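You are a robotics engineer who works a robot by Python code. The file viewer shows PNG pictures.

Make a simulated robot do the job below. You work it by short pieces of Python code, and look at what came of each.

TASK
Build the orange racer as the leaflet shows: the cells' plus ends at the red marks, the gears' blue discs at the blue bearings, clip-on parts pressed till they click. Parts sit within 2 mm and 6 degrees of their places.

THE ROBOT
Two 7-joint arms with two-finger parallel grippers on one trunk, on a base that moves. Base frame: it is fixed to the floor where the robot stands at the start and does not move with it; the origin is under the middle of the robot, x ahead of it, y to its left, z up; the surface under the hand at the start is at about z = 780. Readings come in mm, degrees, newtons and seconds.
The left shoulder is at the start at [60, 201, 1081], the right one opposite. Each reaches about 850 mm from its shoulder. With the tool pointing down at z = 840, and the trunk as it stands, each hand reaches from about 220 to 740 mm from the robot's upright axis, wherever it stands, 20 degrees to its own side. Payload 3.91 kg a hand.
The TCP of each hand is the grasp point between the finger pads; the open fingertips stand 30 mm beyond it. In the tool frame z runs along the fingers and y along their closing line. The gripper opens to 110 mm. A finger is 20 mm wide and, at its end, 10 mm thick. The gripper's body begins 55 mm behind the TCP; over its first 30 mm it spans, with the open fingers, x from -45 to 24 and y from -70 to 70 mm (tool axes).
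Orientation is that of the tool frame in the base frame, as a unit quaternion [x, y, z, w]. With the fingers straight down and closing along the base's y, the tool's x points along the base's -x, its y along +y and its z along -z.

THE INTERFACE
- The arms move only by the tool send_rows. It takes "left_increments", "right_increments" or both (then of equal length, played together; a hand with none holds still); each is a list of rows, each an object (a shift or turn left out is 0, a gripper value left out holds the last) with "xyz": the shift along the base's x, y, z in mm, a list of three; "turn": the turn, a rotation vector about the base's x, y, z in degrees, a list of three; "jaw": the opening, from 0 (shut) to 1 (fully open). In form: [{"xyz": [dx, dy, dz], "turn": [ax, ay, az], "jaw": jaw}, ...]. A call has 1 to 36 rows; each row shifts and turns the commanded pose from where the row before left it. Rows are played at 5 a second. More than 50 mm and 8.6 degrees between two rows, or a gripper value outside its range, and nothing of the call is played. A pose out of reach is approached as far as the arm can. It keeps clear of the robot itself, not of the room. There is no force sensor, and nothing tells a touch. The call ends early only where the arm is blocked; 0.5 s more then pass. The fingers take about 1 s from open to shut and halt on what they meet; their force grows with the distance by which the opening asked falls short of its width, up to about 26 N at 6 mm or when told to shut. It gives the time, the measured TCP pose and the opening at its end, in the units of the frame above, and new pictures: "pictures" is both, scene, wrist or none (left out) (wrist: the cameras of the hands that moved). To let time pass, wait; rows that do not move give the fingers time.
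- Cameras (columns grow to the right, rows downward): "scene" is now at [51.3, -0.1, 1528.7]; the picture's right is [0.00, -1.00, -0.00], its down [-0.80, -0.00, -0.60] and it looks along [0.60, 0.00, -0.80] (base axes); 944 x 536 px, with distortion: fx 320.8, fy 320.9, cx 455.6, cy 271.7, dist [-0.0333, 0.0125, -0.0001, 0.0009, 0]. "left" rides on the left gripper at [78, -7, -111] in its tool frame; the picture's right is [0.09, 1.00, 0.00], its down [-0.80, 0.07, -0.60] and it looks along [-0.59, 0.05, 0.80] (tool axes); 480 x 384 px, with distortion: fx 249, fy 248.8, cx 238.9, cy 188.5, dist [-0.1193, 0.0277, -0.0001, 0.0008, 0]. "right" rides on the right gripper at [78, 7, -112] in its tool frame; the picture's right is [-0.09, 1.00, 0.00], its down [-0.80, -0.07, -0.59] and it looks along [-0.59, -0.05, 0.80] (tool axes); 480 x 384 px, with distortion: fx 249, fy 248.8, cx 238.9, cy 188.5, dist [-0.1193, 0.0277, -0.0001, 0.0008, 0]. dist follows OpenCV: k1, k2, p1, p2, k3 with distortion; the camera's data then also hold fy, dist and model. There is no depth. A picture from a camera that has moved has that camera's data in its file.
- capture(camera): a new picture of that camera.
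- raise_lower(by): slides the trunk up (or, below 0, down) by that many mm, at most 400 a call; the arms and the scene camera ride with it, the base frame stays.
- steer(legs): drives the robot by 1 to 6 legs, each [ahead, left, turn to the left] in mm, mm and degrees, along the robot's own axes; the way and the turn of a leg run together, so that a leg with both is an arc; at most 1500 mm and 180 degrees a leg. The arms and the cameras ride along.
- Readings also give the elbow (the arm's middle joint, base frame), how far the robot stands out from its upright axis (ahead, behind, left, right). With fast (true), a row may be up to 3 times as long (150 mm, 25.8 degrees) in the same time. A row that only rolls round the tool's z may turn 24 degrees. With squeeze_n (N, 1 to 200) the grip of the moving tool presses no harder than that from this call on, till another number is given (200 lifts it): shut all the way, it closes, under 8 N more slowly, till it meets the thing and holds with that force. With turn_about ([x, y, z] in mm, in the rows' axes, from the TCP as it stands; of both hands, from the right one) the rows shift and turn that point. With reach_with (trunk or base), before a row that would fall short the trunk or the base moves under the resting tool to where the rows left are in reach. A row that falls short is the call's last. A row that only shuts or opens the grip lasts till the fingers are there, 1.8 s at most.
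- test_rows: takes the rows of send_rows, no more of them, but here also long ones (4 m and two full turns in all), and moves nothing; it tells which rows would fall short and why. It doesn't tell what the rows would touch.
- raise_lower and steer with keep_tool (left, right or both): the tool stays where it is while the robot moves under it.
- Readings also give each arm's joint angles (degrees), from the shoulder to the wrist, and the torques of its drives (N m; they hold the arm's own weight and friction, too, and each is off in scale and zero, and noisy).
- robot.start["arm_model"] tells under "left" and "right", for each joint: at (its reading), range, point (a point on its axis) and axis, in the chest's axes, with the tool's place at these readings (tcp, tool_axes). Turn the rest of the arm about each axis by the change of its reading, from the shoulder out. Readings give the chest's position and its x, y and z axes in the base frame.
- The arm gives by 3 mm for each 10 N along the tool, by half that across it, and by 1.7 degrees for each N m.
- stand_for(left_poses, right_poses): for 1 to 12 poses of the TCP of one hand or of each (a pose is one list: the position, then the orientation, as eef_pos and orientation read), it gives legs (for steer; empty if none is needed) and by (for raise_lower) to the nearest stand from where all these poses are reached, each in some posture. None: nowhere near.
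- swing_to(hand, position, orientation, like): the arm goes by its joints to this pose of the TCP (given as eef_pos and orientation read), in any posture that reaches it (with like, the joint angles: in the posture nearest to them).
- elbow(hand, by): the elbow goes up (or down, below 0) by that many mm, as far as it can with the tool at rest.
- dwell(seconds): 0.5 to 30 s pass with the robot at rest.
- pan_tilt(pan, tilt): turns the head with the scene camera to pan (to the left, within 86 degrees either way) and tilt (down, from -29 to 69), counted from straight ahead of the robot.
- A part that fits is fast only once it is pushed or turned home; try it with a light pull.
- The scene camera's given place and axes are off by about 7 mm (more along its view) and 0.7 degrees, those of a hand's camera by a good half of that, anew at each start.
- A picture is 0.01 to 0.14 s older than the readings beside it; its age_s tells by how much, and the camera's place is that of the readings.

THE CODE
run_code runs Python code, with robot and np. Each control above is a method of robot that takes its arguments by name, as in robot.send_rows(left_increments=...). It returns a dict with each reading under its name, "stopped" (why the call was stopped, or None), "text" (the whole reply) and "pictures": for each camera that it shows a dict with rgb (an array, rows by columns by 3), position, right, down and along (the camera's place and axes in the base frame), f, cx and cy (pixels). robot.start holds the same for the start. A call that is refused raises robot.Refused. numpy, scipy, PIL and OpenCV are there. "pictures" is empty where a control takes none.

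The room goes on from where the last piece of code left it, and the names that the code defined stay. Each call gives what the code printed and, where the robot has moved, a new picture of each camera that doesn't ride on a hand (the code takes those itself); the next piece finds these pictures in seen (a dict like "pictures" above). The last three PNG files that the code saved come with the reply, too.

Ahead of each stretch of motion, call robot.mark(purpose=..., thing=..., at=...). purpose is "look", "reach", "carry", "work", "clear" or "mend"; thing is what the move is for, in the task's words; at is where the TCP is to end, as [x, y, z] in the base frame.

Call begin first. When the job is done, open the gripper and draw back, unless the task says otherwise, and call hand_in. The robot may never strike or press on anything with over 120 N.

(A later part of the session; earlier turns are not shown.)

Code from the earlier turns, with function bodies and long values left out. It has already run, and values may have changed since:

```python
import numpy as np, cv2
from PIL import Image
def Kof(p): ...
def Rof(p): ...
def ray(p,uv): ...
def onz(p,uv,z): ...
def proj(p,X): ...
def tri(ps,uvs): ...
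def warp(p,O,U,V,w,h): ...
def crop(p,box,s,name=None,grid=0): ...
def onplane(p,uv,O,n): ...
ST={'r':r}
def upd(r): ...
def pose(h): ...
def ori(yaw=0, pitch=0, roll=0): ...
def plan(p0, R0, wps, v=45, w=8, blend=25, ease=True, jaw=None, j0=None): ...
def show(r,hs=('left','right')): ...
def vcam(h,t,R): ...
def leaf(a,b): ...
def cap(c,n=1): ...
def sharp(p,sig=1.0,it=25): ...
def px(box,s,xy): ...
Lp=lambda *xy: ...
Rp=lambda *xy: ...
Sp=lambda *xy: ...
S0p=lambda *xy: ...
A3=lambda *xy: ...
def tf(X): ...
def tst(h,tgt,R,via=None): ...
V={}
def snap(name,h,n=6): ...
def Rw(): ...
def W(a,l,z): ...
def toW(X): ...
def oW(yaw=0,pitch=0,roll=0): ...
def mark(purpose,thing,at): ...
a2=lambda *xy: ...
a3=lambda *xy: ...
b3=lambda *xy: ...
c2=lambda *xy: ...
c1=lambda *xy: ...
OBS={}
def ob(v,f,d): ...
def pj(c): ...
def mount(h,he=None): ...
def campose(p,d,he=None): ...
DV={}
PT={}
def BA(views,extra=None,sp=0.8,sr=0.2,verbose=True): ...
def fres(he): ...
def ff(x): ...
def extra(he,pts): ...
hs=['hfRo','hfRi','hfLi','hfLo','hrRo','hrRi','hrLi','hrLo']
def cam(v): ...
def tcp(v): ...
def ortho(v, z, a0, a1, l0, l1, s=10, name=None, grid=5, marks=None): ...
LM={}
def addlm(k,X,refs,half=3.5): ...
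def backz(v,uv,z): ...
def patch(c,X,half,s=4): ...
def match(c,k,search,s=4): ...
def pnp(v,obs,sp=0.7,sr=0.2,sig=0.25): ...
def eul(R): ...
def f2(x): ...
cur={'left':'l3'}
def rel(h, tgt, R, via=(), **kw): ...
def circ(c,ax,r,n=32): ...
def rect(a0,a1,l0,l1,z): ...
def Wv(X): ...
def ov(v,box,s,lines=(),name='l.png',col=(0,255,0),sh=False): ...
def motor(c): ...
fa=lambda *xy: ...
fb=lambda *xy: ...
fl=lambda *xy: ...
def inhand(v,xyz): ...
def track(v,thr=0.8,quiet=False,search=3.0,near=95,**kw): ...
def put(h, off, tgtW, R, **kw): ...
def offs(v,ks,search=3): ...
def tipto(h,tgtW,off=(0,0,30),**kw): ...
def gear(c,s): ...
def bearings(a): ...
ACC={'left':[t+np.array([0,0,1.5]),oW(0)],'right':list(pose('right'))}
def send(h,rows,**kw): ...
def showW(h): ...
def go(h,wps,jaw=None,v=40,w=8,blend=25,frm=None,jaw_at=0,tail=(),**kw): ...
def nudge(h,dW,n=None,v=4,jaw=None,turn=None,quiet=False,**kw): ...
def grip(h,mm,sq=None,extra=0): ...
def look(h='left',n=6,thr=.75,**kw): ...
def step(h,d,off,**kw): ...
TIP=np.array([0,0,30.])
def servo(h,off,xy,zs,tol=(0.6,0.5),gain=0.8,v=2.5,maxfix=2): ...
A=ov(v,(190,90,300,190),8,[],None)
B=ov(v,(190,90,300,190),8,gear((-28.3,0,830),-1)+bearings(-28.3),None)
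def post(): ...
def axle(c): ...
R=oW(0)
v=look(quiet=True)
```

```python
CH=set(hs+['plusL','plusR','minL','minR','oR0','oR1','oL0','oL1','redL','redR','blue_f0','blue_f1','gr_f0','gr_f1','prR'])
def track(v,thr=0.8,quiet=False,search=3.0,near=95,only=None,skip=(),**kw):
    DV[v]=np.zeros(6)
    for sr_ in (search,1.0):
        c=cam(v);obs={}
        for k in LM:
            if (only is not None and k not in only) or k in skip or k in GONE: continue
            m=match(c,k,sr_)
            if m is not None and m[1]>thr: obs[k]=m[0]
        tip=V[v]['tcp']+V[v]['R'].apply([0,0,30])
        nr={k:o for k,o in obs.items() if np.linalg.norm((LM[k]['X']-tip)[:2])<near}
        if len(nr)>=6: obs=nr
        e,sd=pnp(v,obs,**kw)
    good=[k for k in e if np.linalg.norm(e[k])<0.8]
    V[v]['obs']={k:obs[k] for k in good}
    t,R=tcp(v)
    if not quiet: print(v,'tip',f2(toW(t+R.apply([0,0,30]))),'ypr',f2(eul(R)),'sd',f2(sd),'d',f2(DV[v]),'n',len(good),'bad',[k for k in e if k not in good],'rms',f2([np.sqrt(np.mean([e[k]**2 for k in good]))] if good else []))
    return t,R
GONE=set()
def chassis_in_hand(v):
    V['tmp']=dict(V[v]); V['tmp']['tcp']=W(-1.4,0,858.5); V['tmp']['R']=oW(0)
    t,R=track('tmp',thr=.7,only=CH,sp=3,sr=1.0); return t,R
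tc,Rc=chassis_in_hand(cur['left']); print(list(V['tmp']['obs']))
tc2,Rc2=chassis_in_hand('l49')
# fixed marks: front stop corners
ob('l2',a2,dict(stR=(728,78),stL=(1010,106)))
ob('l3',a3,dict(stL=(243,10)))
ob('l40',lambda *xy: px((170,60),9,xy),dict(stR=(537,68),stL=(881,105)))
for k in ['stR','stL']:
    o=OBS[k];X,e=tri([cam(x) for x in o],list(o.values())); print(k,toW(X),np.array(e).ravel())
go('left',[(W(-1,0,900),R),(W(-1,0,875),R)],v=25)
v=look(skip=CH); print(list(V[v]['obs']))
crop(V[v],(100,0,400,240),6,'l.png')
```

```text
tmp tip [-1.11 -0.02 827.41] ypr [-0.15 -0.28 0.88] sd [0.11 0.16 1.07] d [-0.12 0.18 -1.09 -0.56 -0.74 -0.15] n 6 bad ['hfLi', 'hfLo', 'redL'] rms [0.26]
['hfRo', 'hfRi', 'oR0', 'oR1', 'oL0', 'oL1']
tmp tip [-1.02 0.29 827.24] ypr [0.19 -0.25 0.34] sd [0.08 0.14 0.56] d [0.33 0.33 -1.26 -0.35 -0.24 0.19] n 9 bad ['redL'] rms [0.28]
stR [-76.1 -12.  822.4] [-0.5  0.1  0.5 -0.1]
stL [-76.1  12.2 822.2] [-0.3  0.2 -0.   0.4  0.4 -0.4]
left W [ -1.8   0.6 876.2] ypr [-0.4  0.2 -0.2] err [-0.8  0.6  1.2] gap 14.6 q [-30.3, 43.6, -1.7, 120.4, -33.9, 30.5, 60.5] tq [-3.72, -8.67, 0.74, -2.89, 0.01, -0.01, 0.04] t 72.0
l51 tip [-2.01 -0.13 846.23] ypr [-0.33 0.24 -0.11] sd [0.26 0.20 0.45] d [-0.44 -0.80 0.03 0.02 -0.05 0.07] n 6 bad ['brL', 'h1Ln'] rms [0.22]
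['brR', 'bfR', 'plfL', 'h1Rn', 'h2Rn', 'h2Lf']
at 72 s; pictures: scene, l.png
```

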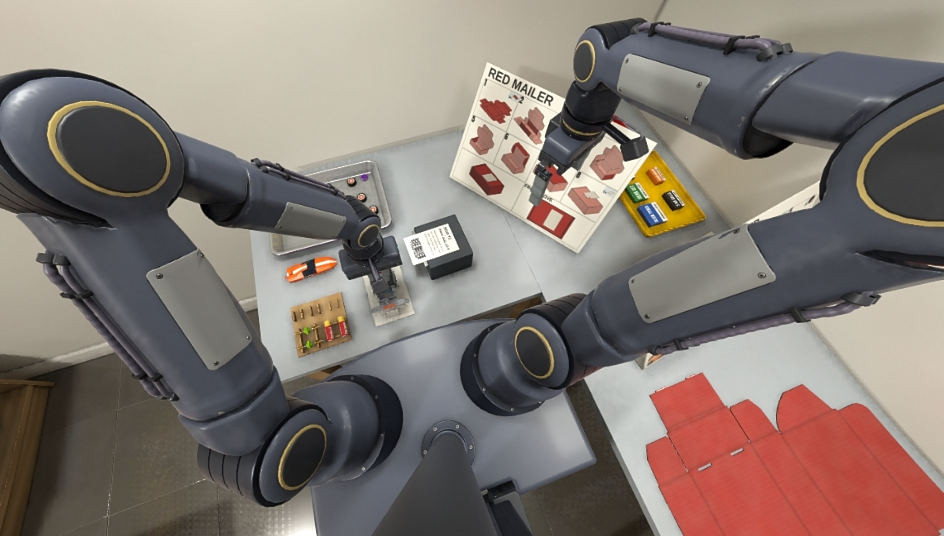

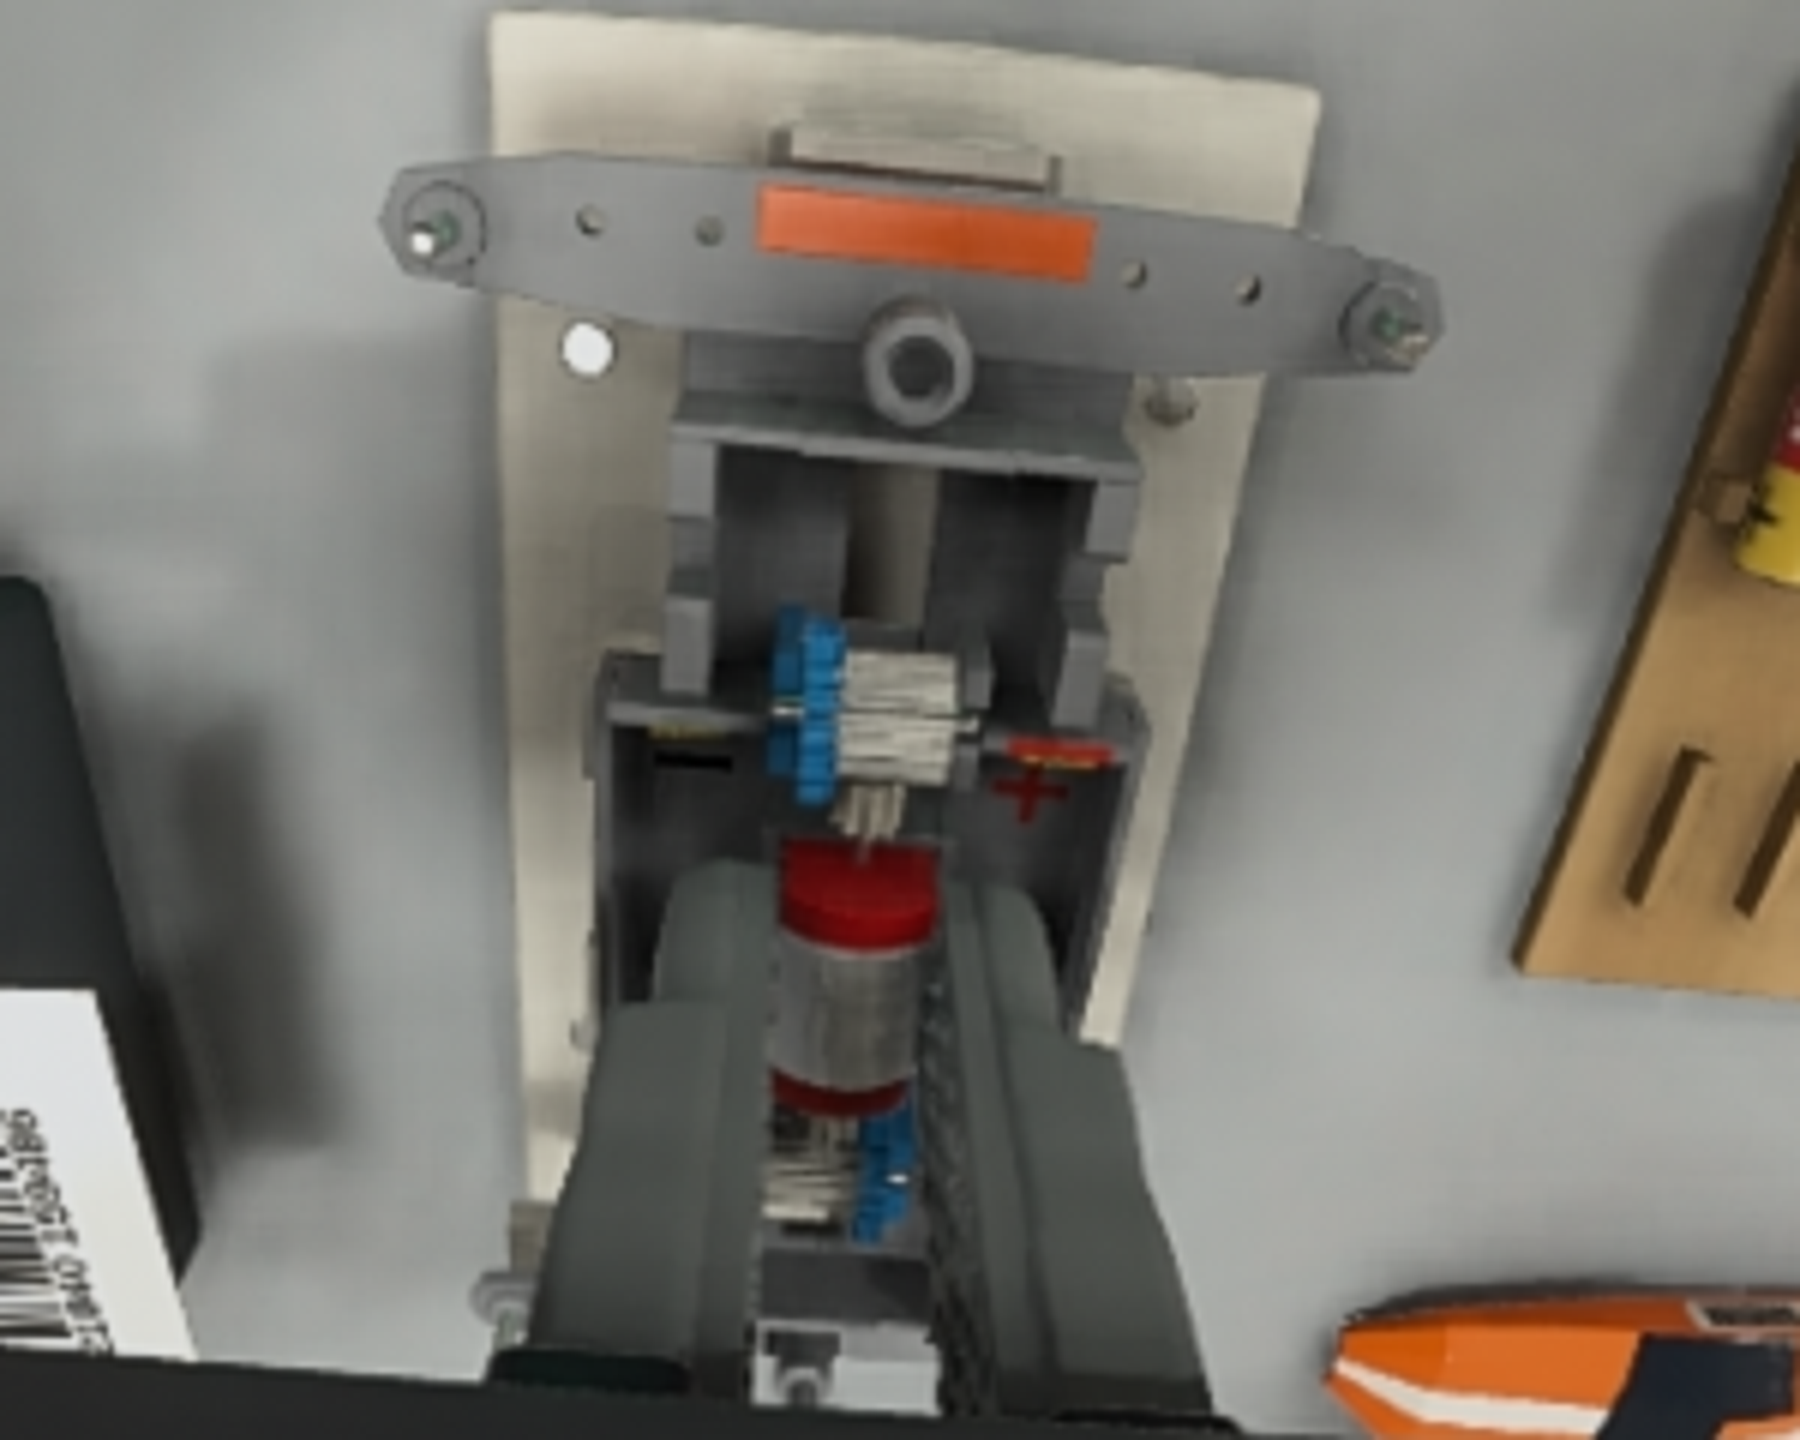

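```python
addlm('sfR',PT['sfR'],['l2'],4.5)
addlm('stR',backz('l2',OBS['stR']['l2'],822.3),['l2'],2.2);addlm('stL',backz('l2',OBS['stL']['l2'],822.3),['l2'],2.2)
addlm('plfR',backz('l13',px((100,0),6,(490,15)),781.2)*0+W(-85.4,-47.5,781.2),['l13'],3)
FIX=['sfR','stR','stL','plfR','plfL','brR','bfR']
track('l51',thr=.7,only=FIX); offs('l51',FIX)
tc,Rc=chassis_in_hand('l51')
def stepF(d,**kw):
    nudge('left',d,quiet=True,**kw); v=look(thr=.7,only=FIX); print('   err',f2(V[v]['err']),'tq',ST['r']['left_joint torques']); return inhand(v,TIP)
b=inhand('l51',TIP)
b=stepF((-1.0-b[0],0.15-b[1],837-b[2]),v=3.2,turn=(0,0,0.3))
```

```text
l51 tip [-2.19 -0.36 846.09] ypr [-0.45 0.26 -0.13] sd [0.13 0.17 0.34] d [-0.68 -0.96 -0.11 0.04 -0.04 -0.06] n 5 bad [] rms [0.12]
l51 sfR [0.13 -0.05]; stR [0.03 0.11]; plfL [-0.10 0.05]; brR [0.07 -0.08]; bfR [-0.06 -0.07]
tmp tip [-1.21 0.31 828.78] ypr [0.19 -0.10 1.04] sd [0.12 0.17 0.87] d [-0.21 0.46 0.27 -0.44 -0.95 0.19] n 6 bad ['hfLo', 'oL0'] rms [0.29]
l52 tip [-0.56 -0.75 837.82] ypr [0.08 0.34 -0.24] sd [0.13 0.17 0.34] d [-1.22 -0.42 -0.58 0.03 -0.05 0.14] n 5 bad [] rms [0.19]
   err [-0.62 -1.43 1.91 0.34 0.24 -0.22] tq [-3.37, -8.69, 0.84, -3.51, -0.06, -0.18, 0.03]
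at 73 s; pictures: scene
```

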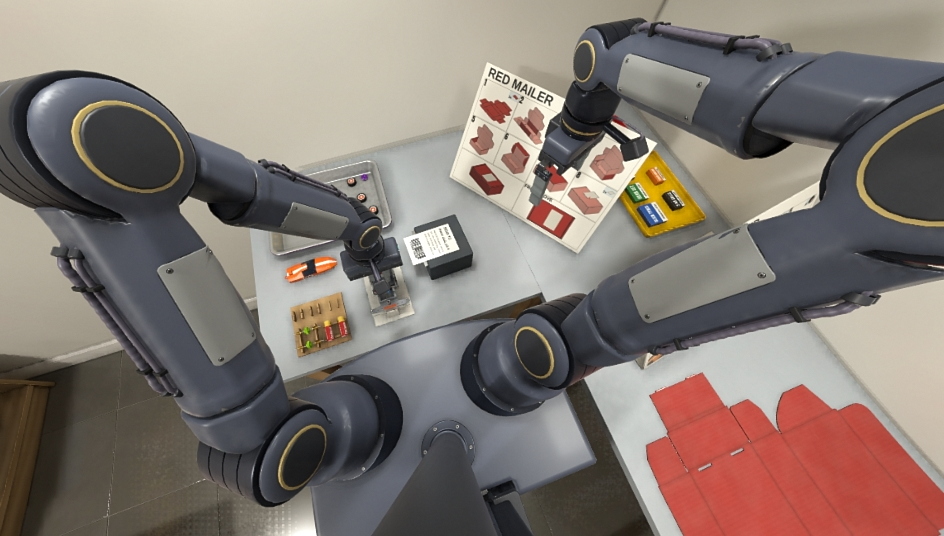

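```python
b=stepF((-0.45,0.6,-2.0),v=2.5)
if abs(b[0]+1.1)<0.55 and abs(b[1]-0.2)<0.55:
    b=stepF(((-1.1-b[0])*.7,(0.2-b[1])*.7,-4.5),v=1.6)
crop(V[cur['left']],(130,0,370,240),5,'l.png')
```

```text
l53 tip [-0.04 0.35 835.29] ypr [0.02 0.38 -0.01] sd [0.14 0.20 0.33] d [0.11 -0.53 0.29 0.14 -0.08 0.18] n 4 bad ['stR'] rms [0.08]
   err [0.22 -0.96 1.38 0.38 0.01 -0.28] tq [-3.08, -8.68, 0.87, -3.33, 0.02, 0.03, 0.05]
at 73 s; pictures: scene, l.png
```

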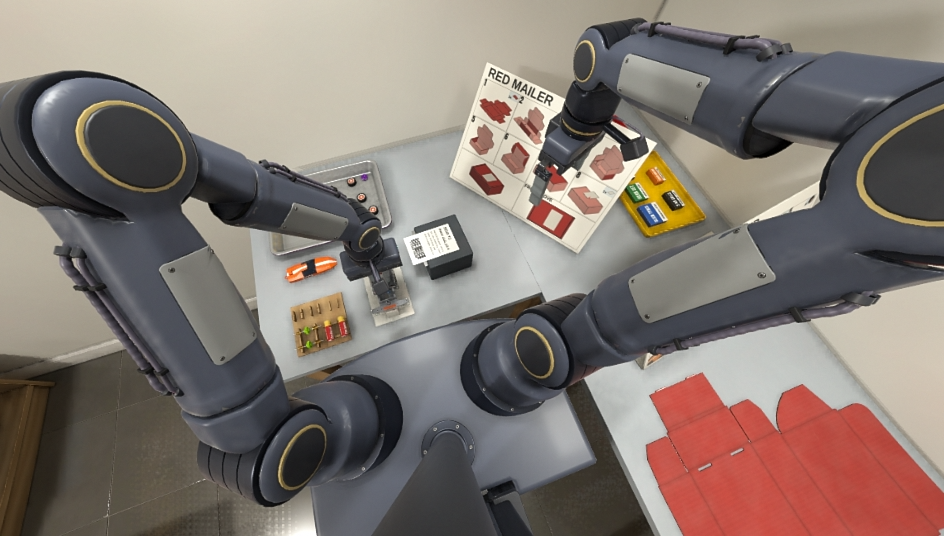

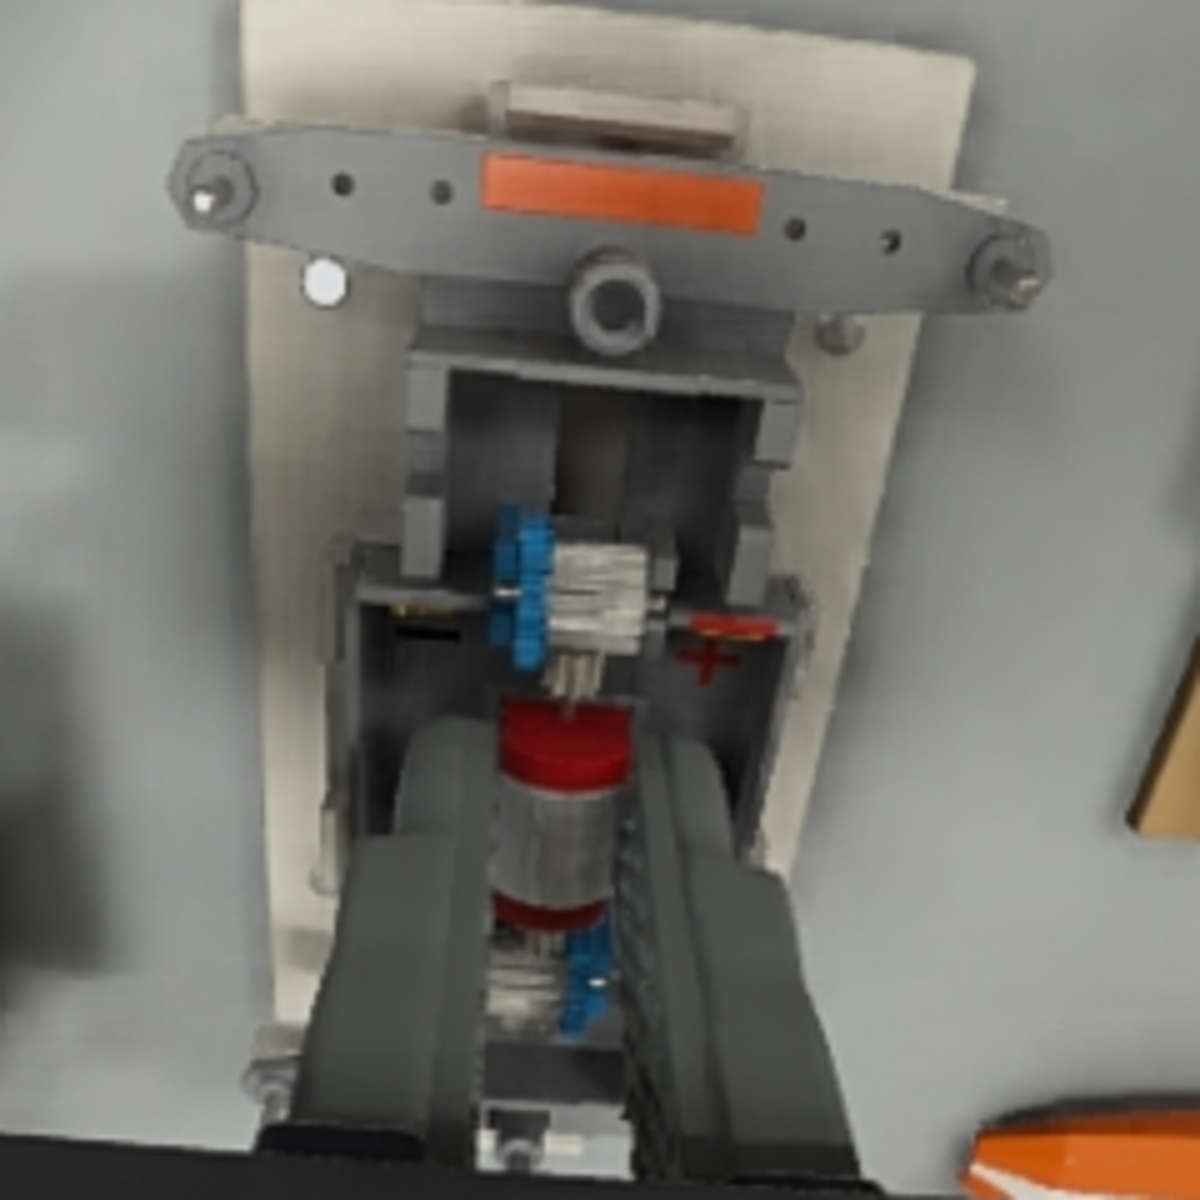

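```python
b=stepF((-0.7,-0.15,-3.0),v=1.6)
if abs(b[0]+1.1)<0.7 and abs(b[1]-0.2)<0.7:
    b=stepF(((-1.1-b[0])*.5,(0.2-b[1])*.5,827.0-b[2]),v=1.6)
crop(V[cur['left']],(130,0,370,240),5,'l.png')
```

```text
l54 tip [-0.91 0.26 833.13] ypr [0.07 0.33 0.22] sd [0.10 0.14 0.32] d [0.05 -0.47 -0.07 0.05 -0.05 0.01] n 5 bad [] rms [0.10]
   err [-0.07 -0.87 2.22 0.33 -0.21 -0.23] tq [-3.53, -8.04, 0.93, -1.98, 0.09, 0.05, 0.04]
l55 tip [-1.26 0.06 830.59] ypr [0.06 0.41 0.10] sd [0.10 0.13 0.31] d [-0.50 -0.50 -0.11 0.05 0.06 0.11] n 5 bad [] rms [0.08]
   err [-0.26 -1.08 5.81 0.41 -0.10 -0.24] tq [-2.83, -5.37, 0.79, -1.64, 0.05, -0.81, -0.01]
at 75 s; pictures: scene, l.png
```

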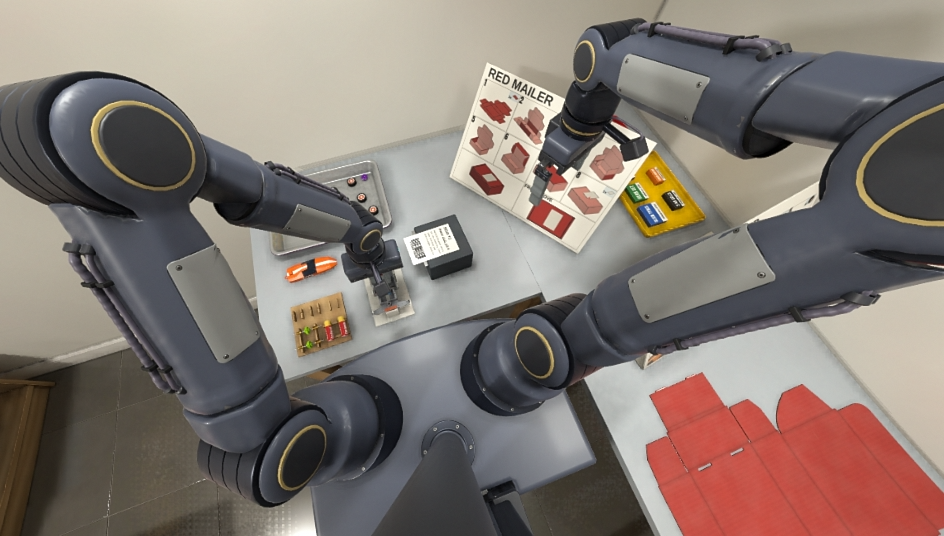

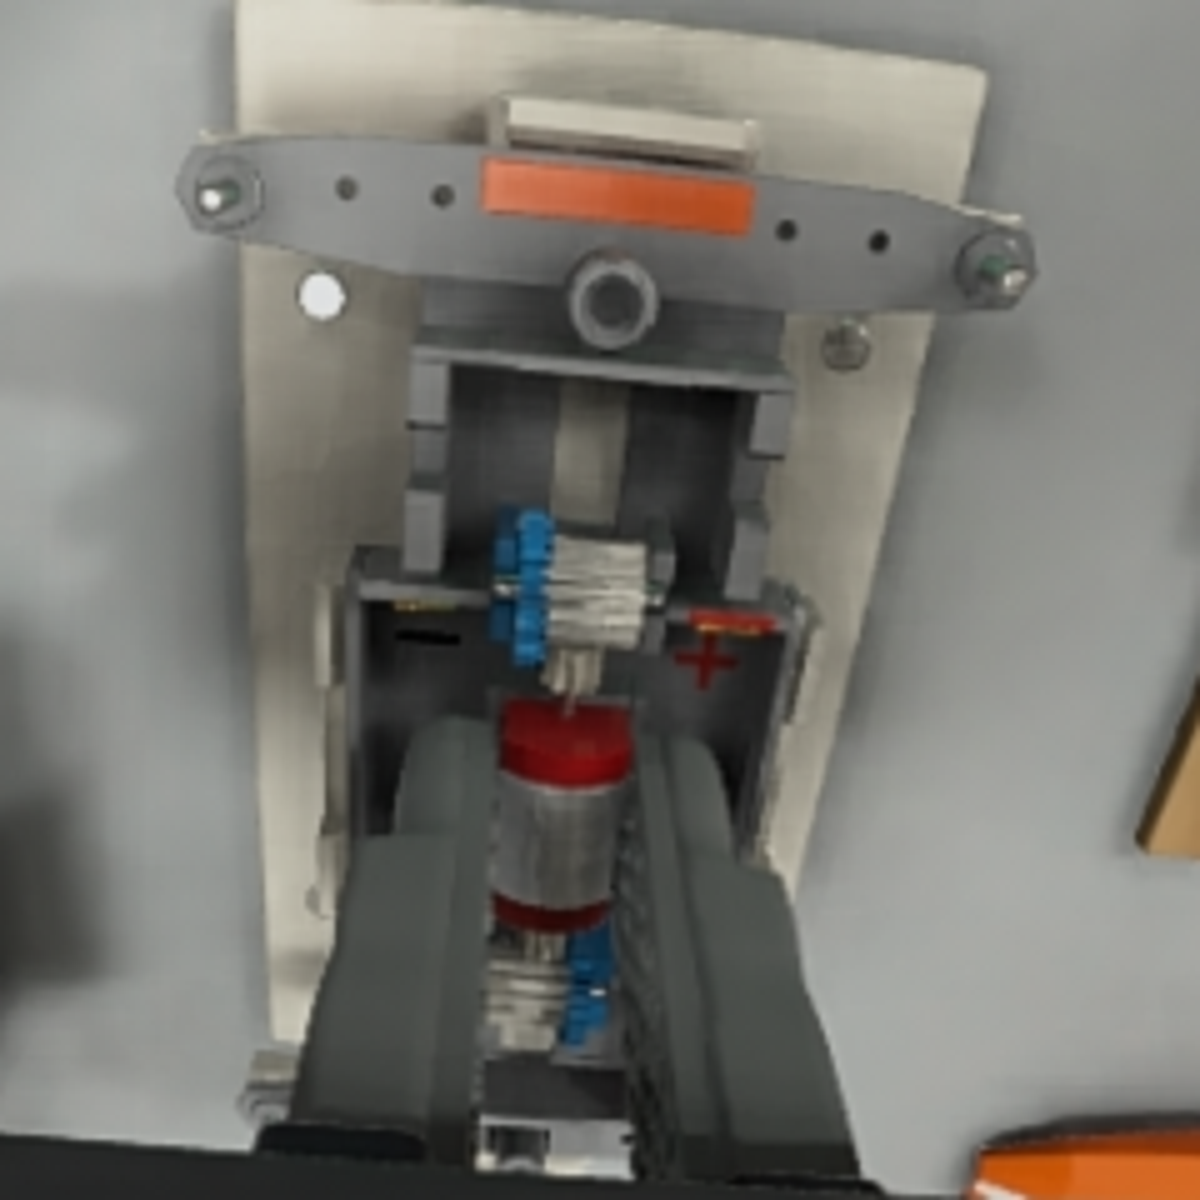

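```python
offs('l55',hs[:4]+['oR0','oR1','oL0','oL1','plusL','minR','redL'])
V['tmp']=dict(V['l55']); V['tmp']['R']=oW(0,3); 
tc,Rc=track('tmp',thr=.7,only=CH,sp=3,sr=2.0)
t,R=tcp('l55')
def ch2w(Xc): return toW(t+R.apply(Rc.inv().apply(W(*Xc)-tc)))
for X in [(-72,0,818),(0,0,818),(72,0,818)]: print(X,ch2w(X))
Image.fromarray(np.hstack([np.array(crop(V[x],(215,5,295,65),11)) for x in ['l19','l55']])).save('l.png')
```

```text
l55 hfRo [0.36 -0.02]; hfRi [0.25 -0.15]; hfLi [0.25 -0.10]; hfLo [0.19 -0.17]; oR0 [0.36 -0.17]; oR1 [0.34 -0.09]; oL0 [0.28 -0.41]; oL1 [0.10 -0.15]; plusL [0.89 0.03]; redL [0.17 -0.25]
tmp tip [-1.37 0.22 829.70] ypr [-0.15 -0.84 -1.17] sd [0.10 0.13 0.64] d [0.29 0.08 -1.00 0.58 4.21 -0.18] n 10 bad [] rms [0.17]
(-72, 0, 818) [-71.6  -0.1 817.3]
(0, 0, 818) [  0.4   0.1 818.9]
(72, 0, 818) [ 72.3   0.3 820.5]
at 75 s; pictures: l.png
```

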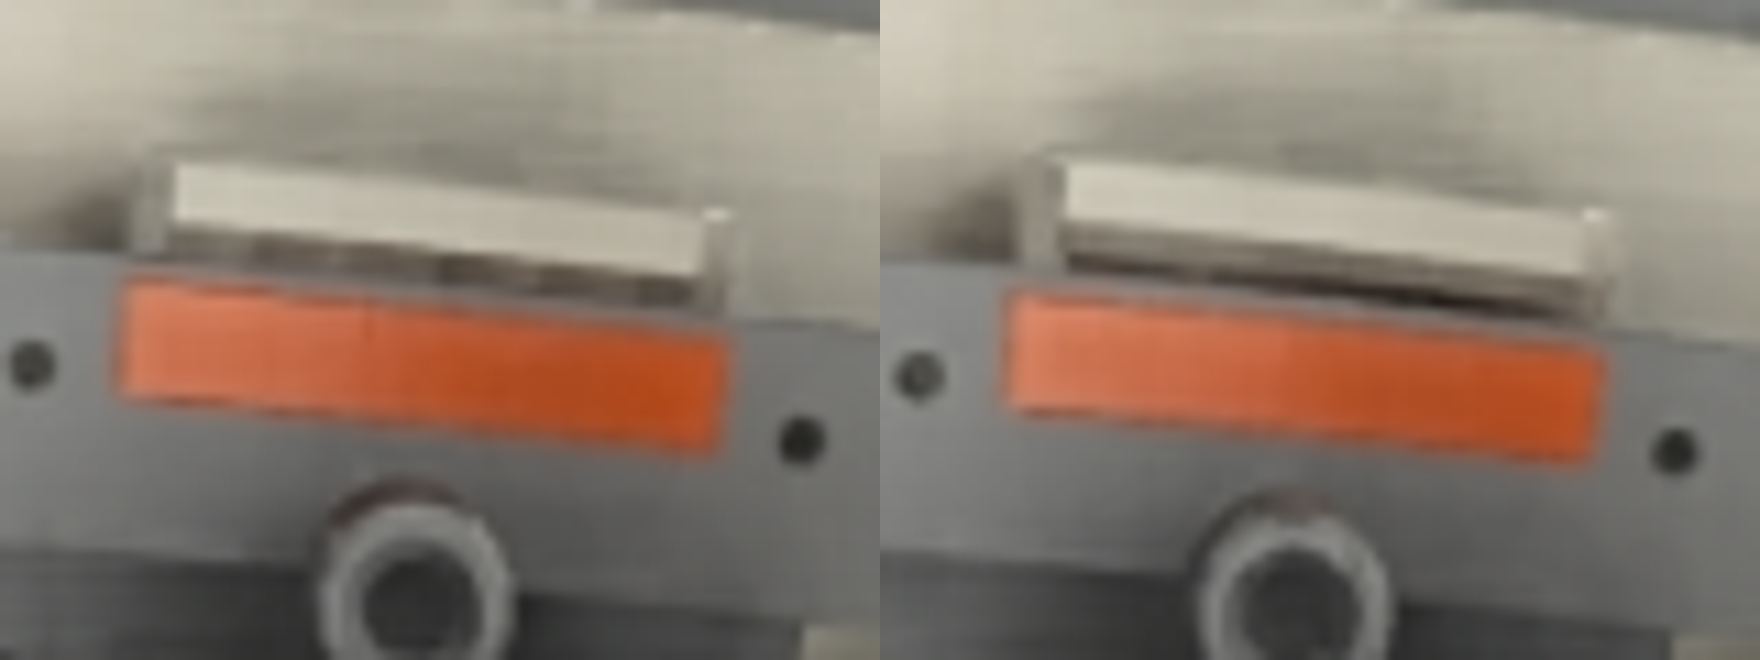

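```python
nudge('left',(-1.4,0,2.3),n=2)
b=stepF((0,0,-3.0),v=1.5)
offs(cur['left'],hs[:4]+['oR0','oR1','oL0','oL1','plusL','minR','redL'])
crop(V[cur['left']],(130,0,370,240),5,'l.png')
```

```text
left W [ -1.4   0.4 860.7] ypr [0.1 0.4 0.1] err [ 1.  -0.5  3.6] gap 14.6 q [-30.9, 46.3, -3.5, 120.4, -34.9, 27.5, 61.9] tq [-3.79, -6.54, 0.79, 0.01, 0.13, -0.03, 0.07] t 75.7
l56 tip [-1.98 -0.17 830.37] ypr [0.08 0.35 0.14] sd [0.09 0.12 0.31] d [-0.07 -0.64 -0.43 0.10 0.01 0.02] n 6 bad [] rms [0.18]
   err [0.39 -1.28 6.29 0.35 -0.14 -0.22] tq [-3.4, -4.19, 0.94, 1.52, 0.19, -0.32, 0.11]
l56 hfRo [-0.35 -0.18]; hfRi [-0.48 -0.32]; hfLi [-0.44 -0.31]; hfLo [-0.51 -0.38]; oR0 [-0.47 -0.22]; oR1 [-0.36 -0.28]; oL0 [-0.40 -0.60]; oL1 [-0.61 -0.33]; plusL [0.20 -0.28]; redL [-0.54 -0.36]
at 76 s; pictures: scene, l.png
```

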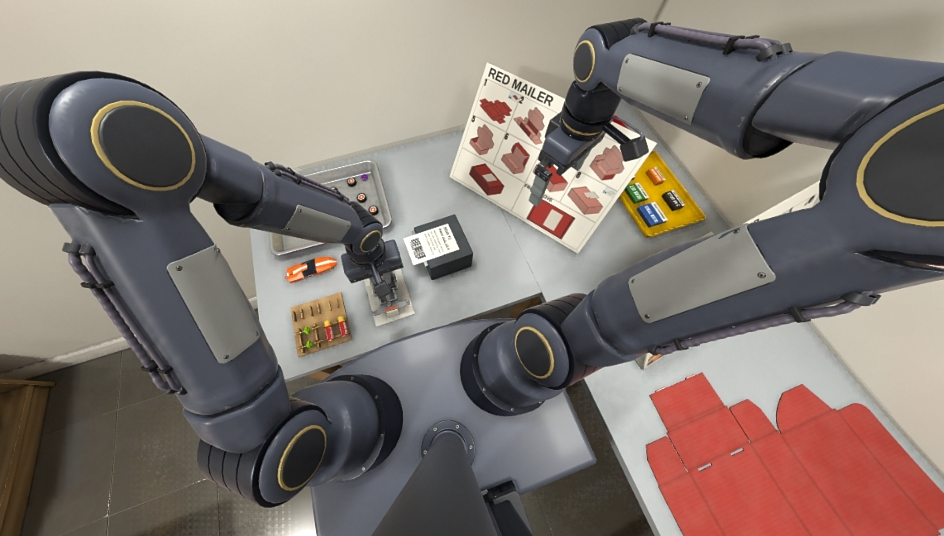

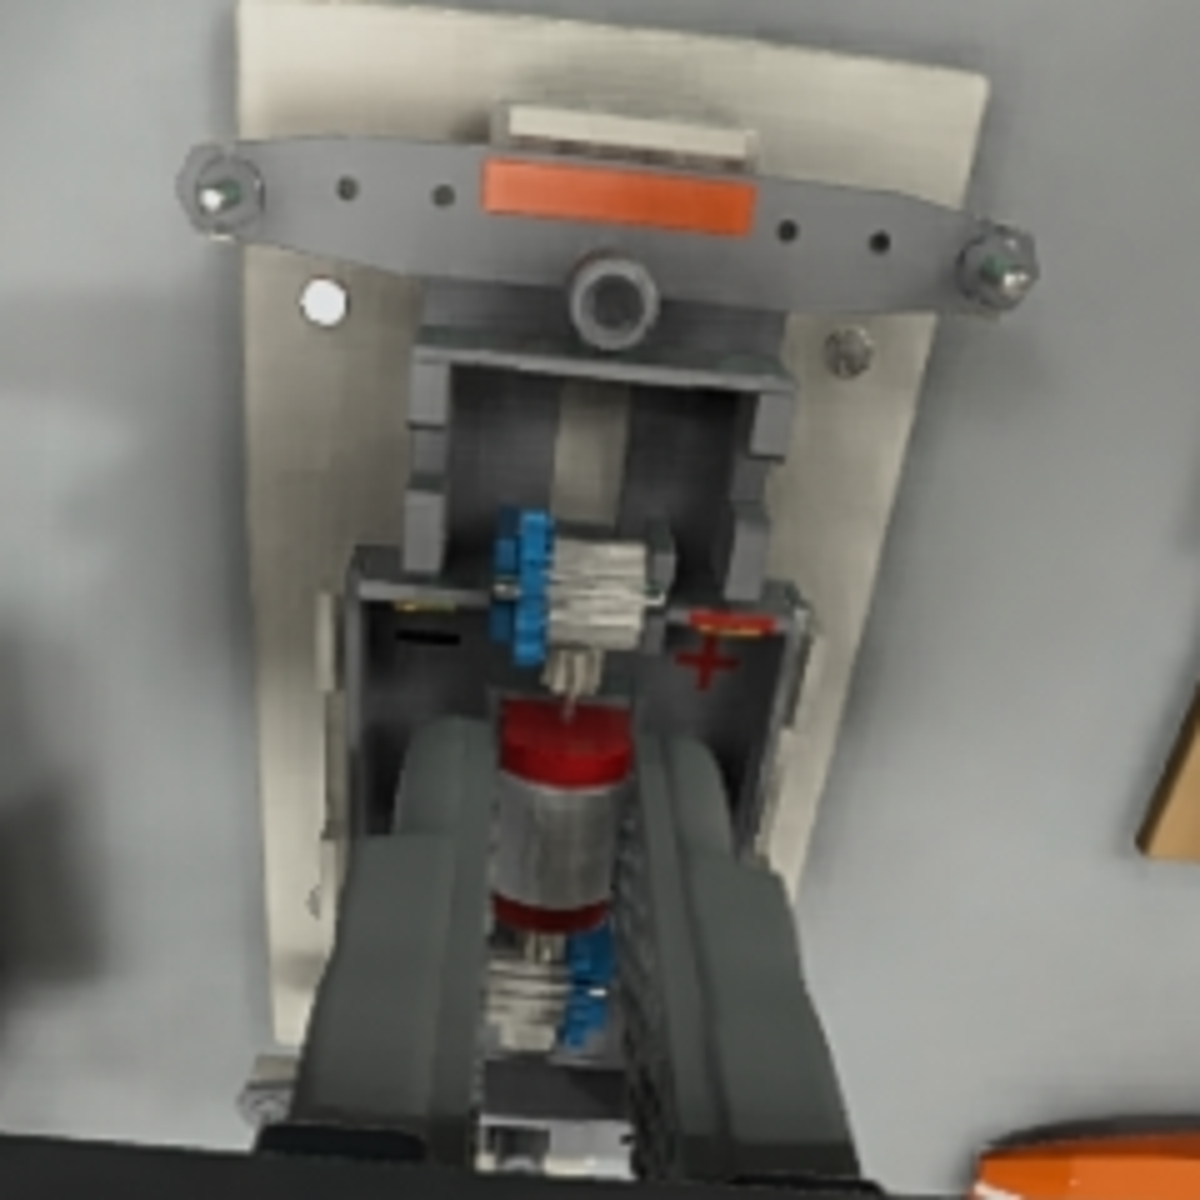

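```python
def sh(ls,d): return [((L[0]+np.array(d),L[1]) if isinstance(L,tuple) else L+np.array(d)) for L in ls]
def post(): return [circ((61.7,0,z),(0,0,1),r) for z,r in ((835,3.5),(843,2))]
mdl=post()+motor((0,0,830.2))+gear((29,0.3,830),1)+[circ((65.6,-39.8,z),(0,0,1),r) for z,r in ((821,4.3),(823,4.3),(830,1))]+[np.array([(52.8,-16,831.7),(52.8,16,831.7)])]
A=ov('l56',(170,135,280,245),8,sh(mdl,(-.45,-.3,0)),None);B=ov('l19',(170,135,280,245),8,mdl,None)
Image.fromarray(np.hstack([A,B])).save('l.png')
```

```text
at 76 s; pictures: l.png
```

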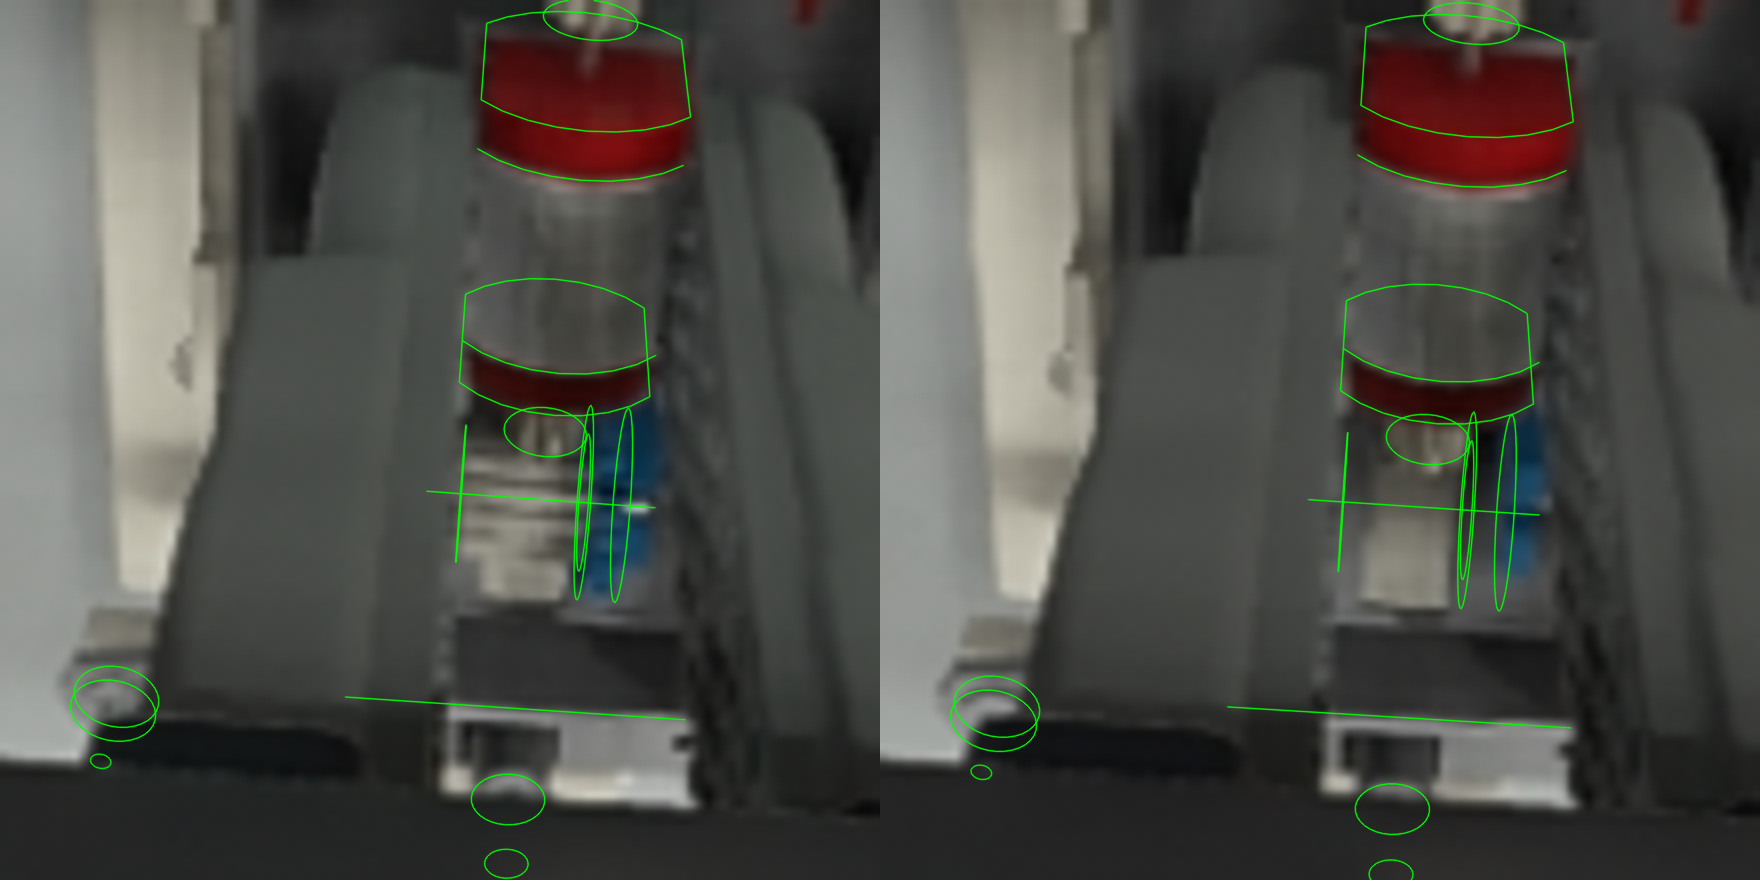

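```python
mark('clear','chassis',W(0,0,890))
send('left',[{'xyz':[float(x) for x in Rw().apply([0.4,0,2.2])]},{'xyz':[float(x) for x in Rw().apply([0.4,0,2.0])]},{'jaw':20/110}]); showW('left')
assert ST['r']['left_finger_gap']>18.5
mark('reach','axle',W(-39.8,198,833))
go('left',[(W(-1,0,893),R:=oW(0)),(W(-8,70,888),R)],v=30,blend=15)
v=look()
ls=gear((29,0,830),1)+gear((-28.3,0,830),-1)+motor((0,0,830.2))
ov(v,(70,0,230,220),7,ls,'l.png'); offs(v,FIX)
```

```text
left W [ -3.    2.1 860.2] ypr [ 0.2  0.2 -0. ] err [-1.3  1.2  1.9] gap 19.6 q [-30.8, 46.4, -3.5, 120.5, -34.9, 27.4, 61.8] tq [-3.72, -8.74, 1.09, -2.97, 0.03, 0.01, 0.0] t 78.1
left W [ -7.9  70.  889.9] ypr [-0.1  0.2 -0.2] err [ 0.1 -0.   1.9] gap 19.7 q [-22.6, 34.6, -4.4, 127.5, -35.5, 29.5, 52.2] tq [-3.48, -7.84, 0.86, -2.6, 0.04, -0.01, 0.07] t 79.5
l57 tip [-8.02 70.43 859.93] ypr [-0.17 0.20 -0.21] sd [0.15 0.16 0.29] d [0.07 0.37 0.03 0.01 0.06 -0.12] n 8 bad ['oL0'] rms [0.20]
l57 stR [0.31 0.09]; plfL [0.23 0.09]; bfR [0.72 0.83]
at 79 s; pictures: scene, l.png
```

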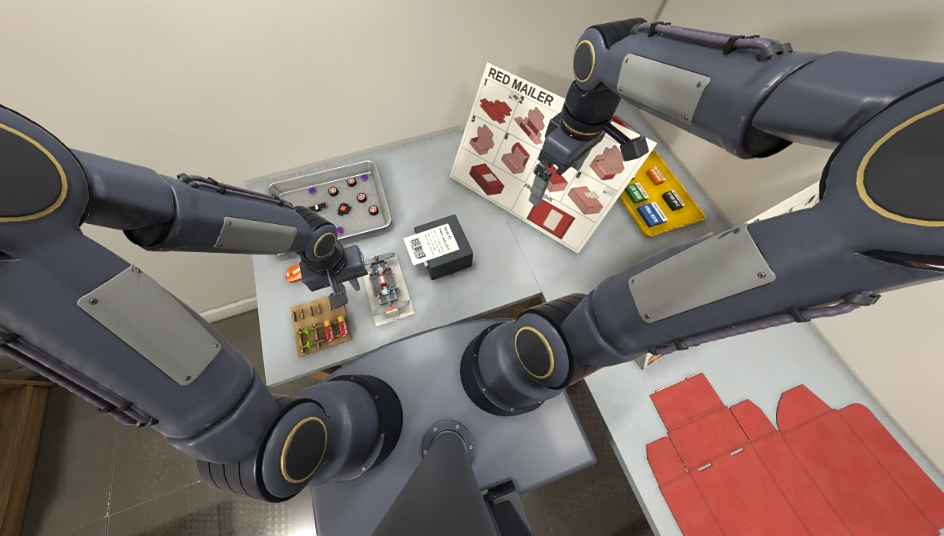

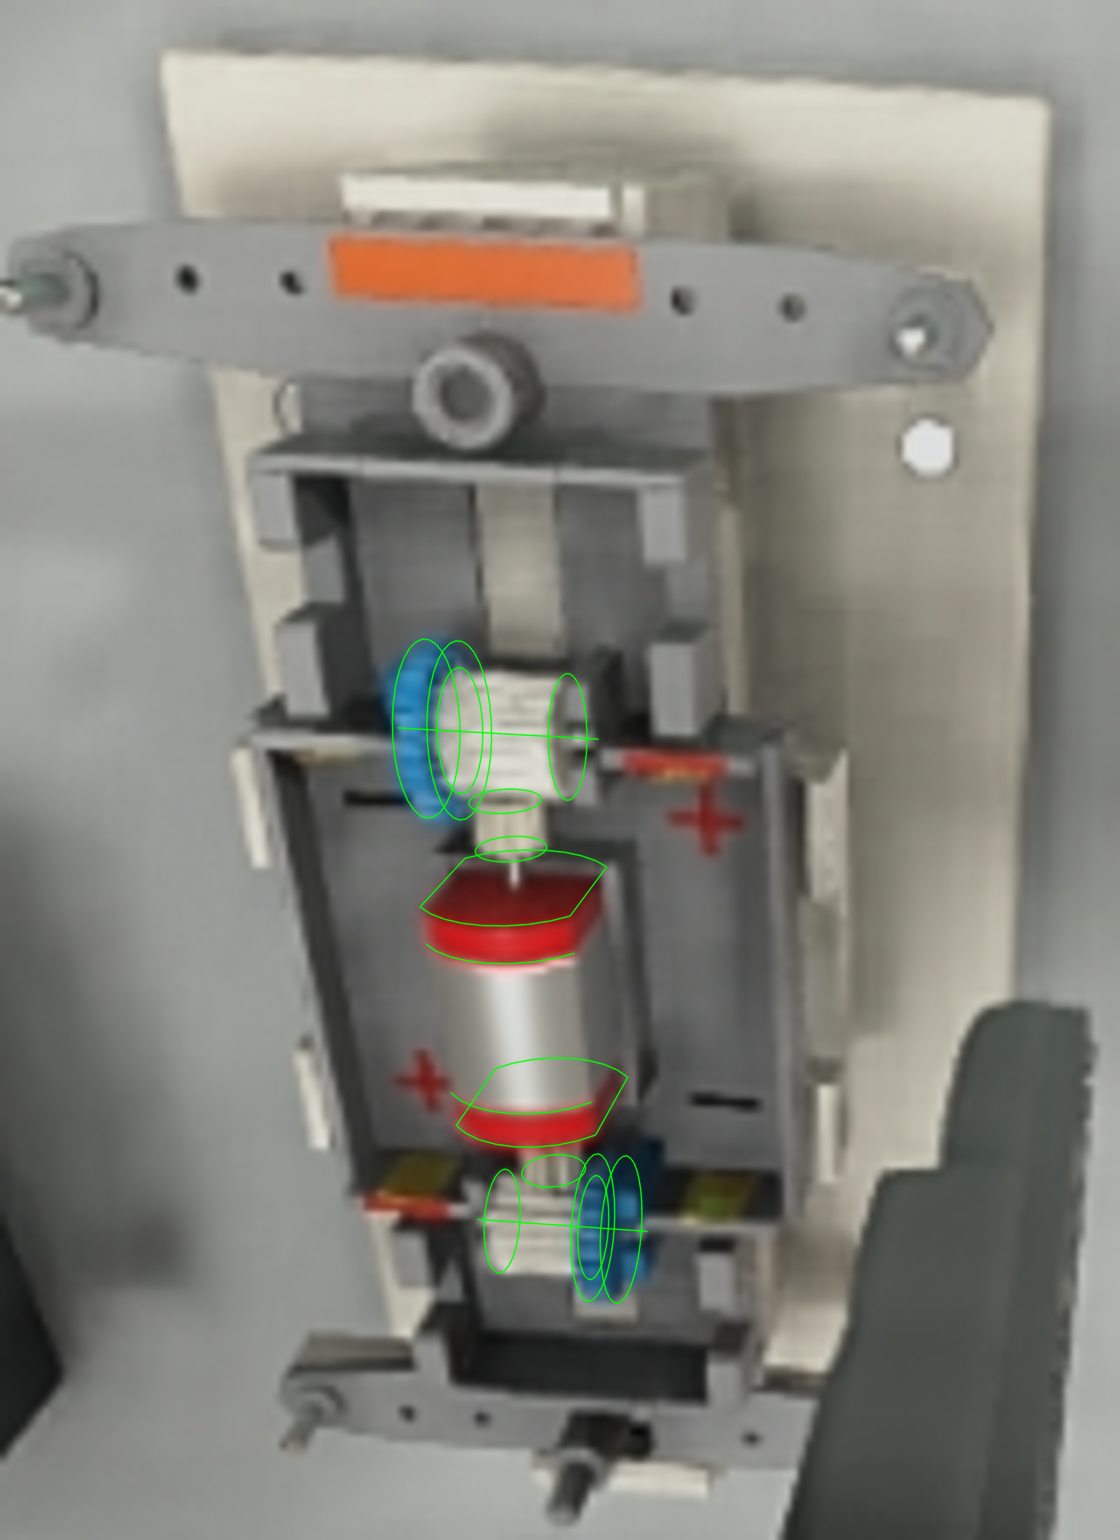

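```python
GONE|={'blue_f0','blue_f1','gr_f0','gr_f1'}
R=oW(0)
mark('work','gear',W(28.7,-6.5,868))
go('left',[(W(28.7,-6,880),R),(W(28.7,-6,874),R)],jaw=0,v=20,blend=5,squeeze_n=26)
v=look(); print(f2(V[v]['err']))
assert ST['r']['left_finger_gap']<1.5
b=inhand(v,TIP)
b=step('left',(28.7-b[0],-6.5-b[1],838.5-b[2]),TIP,v=3)
b=step('left',(0,0,-4.5),TIP,v=1.6)
crop(V[cur['left']],(170,60,310,200),7,'l.png')
```

```text
left W [ 26.6  -6.2 876.3] ypr [ 0.1  0.3 -0.3] err [-2.1 -0.2  2.3] gap 0.0 q [-27.6, 45.6, -0.3, 114.6, -32.9, 34.0, 57.8] tq [-3.37, -8.6, 0.78, -3.22, -0.07, -0.19, -0.03] t 81.2
l58 tip [26.09 -6.62 846.68] ypr [0.03 0.21 -0.40] sd [0.12 0.12 0.24] d [-0.45 -0.44 0.38 -0.05 0.14 -0.03] n 7 bad [] rms [0.17]
[-2.40 -0.73 2.68 0.21 0.40 0.03]
l59 cmd [2.61 0.12 -8.18] got [3.72 0.23 -7.82] now [29.81 -6.39 838.86] ypr [-0.01 0.21 -0.38] n 7 err [-1.30 -0.62 3.04] gap 0.0 tq [-4.33, -9.3, 0.88, -3.42, -0.05, -0.18, 0.05]
l60 cmd [0.00 0.00 -4.50] got [1.42 -0.41 -2.14] now [31.23 -6.81 836.73] ypr [-0.07 0.11 -0.14] n 6 err [-0.01 -0.99 5.40] gap 0.0 tq [-2.64, -6.02, 0.22, -0.72, -0.13, -0.4, 0.03]
at 83 s; pictures: scene, l.png
```

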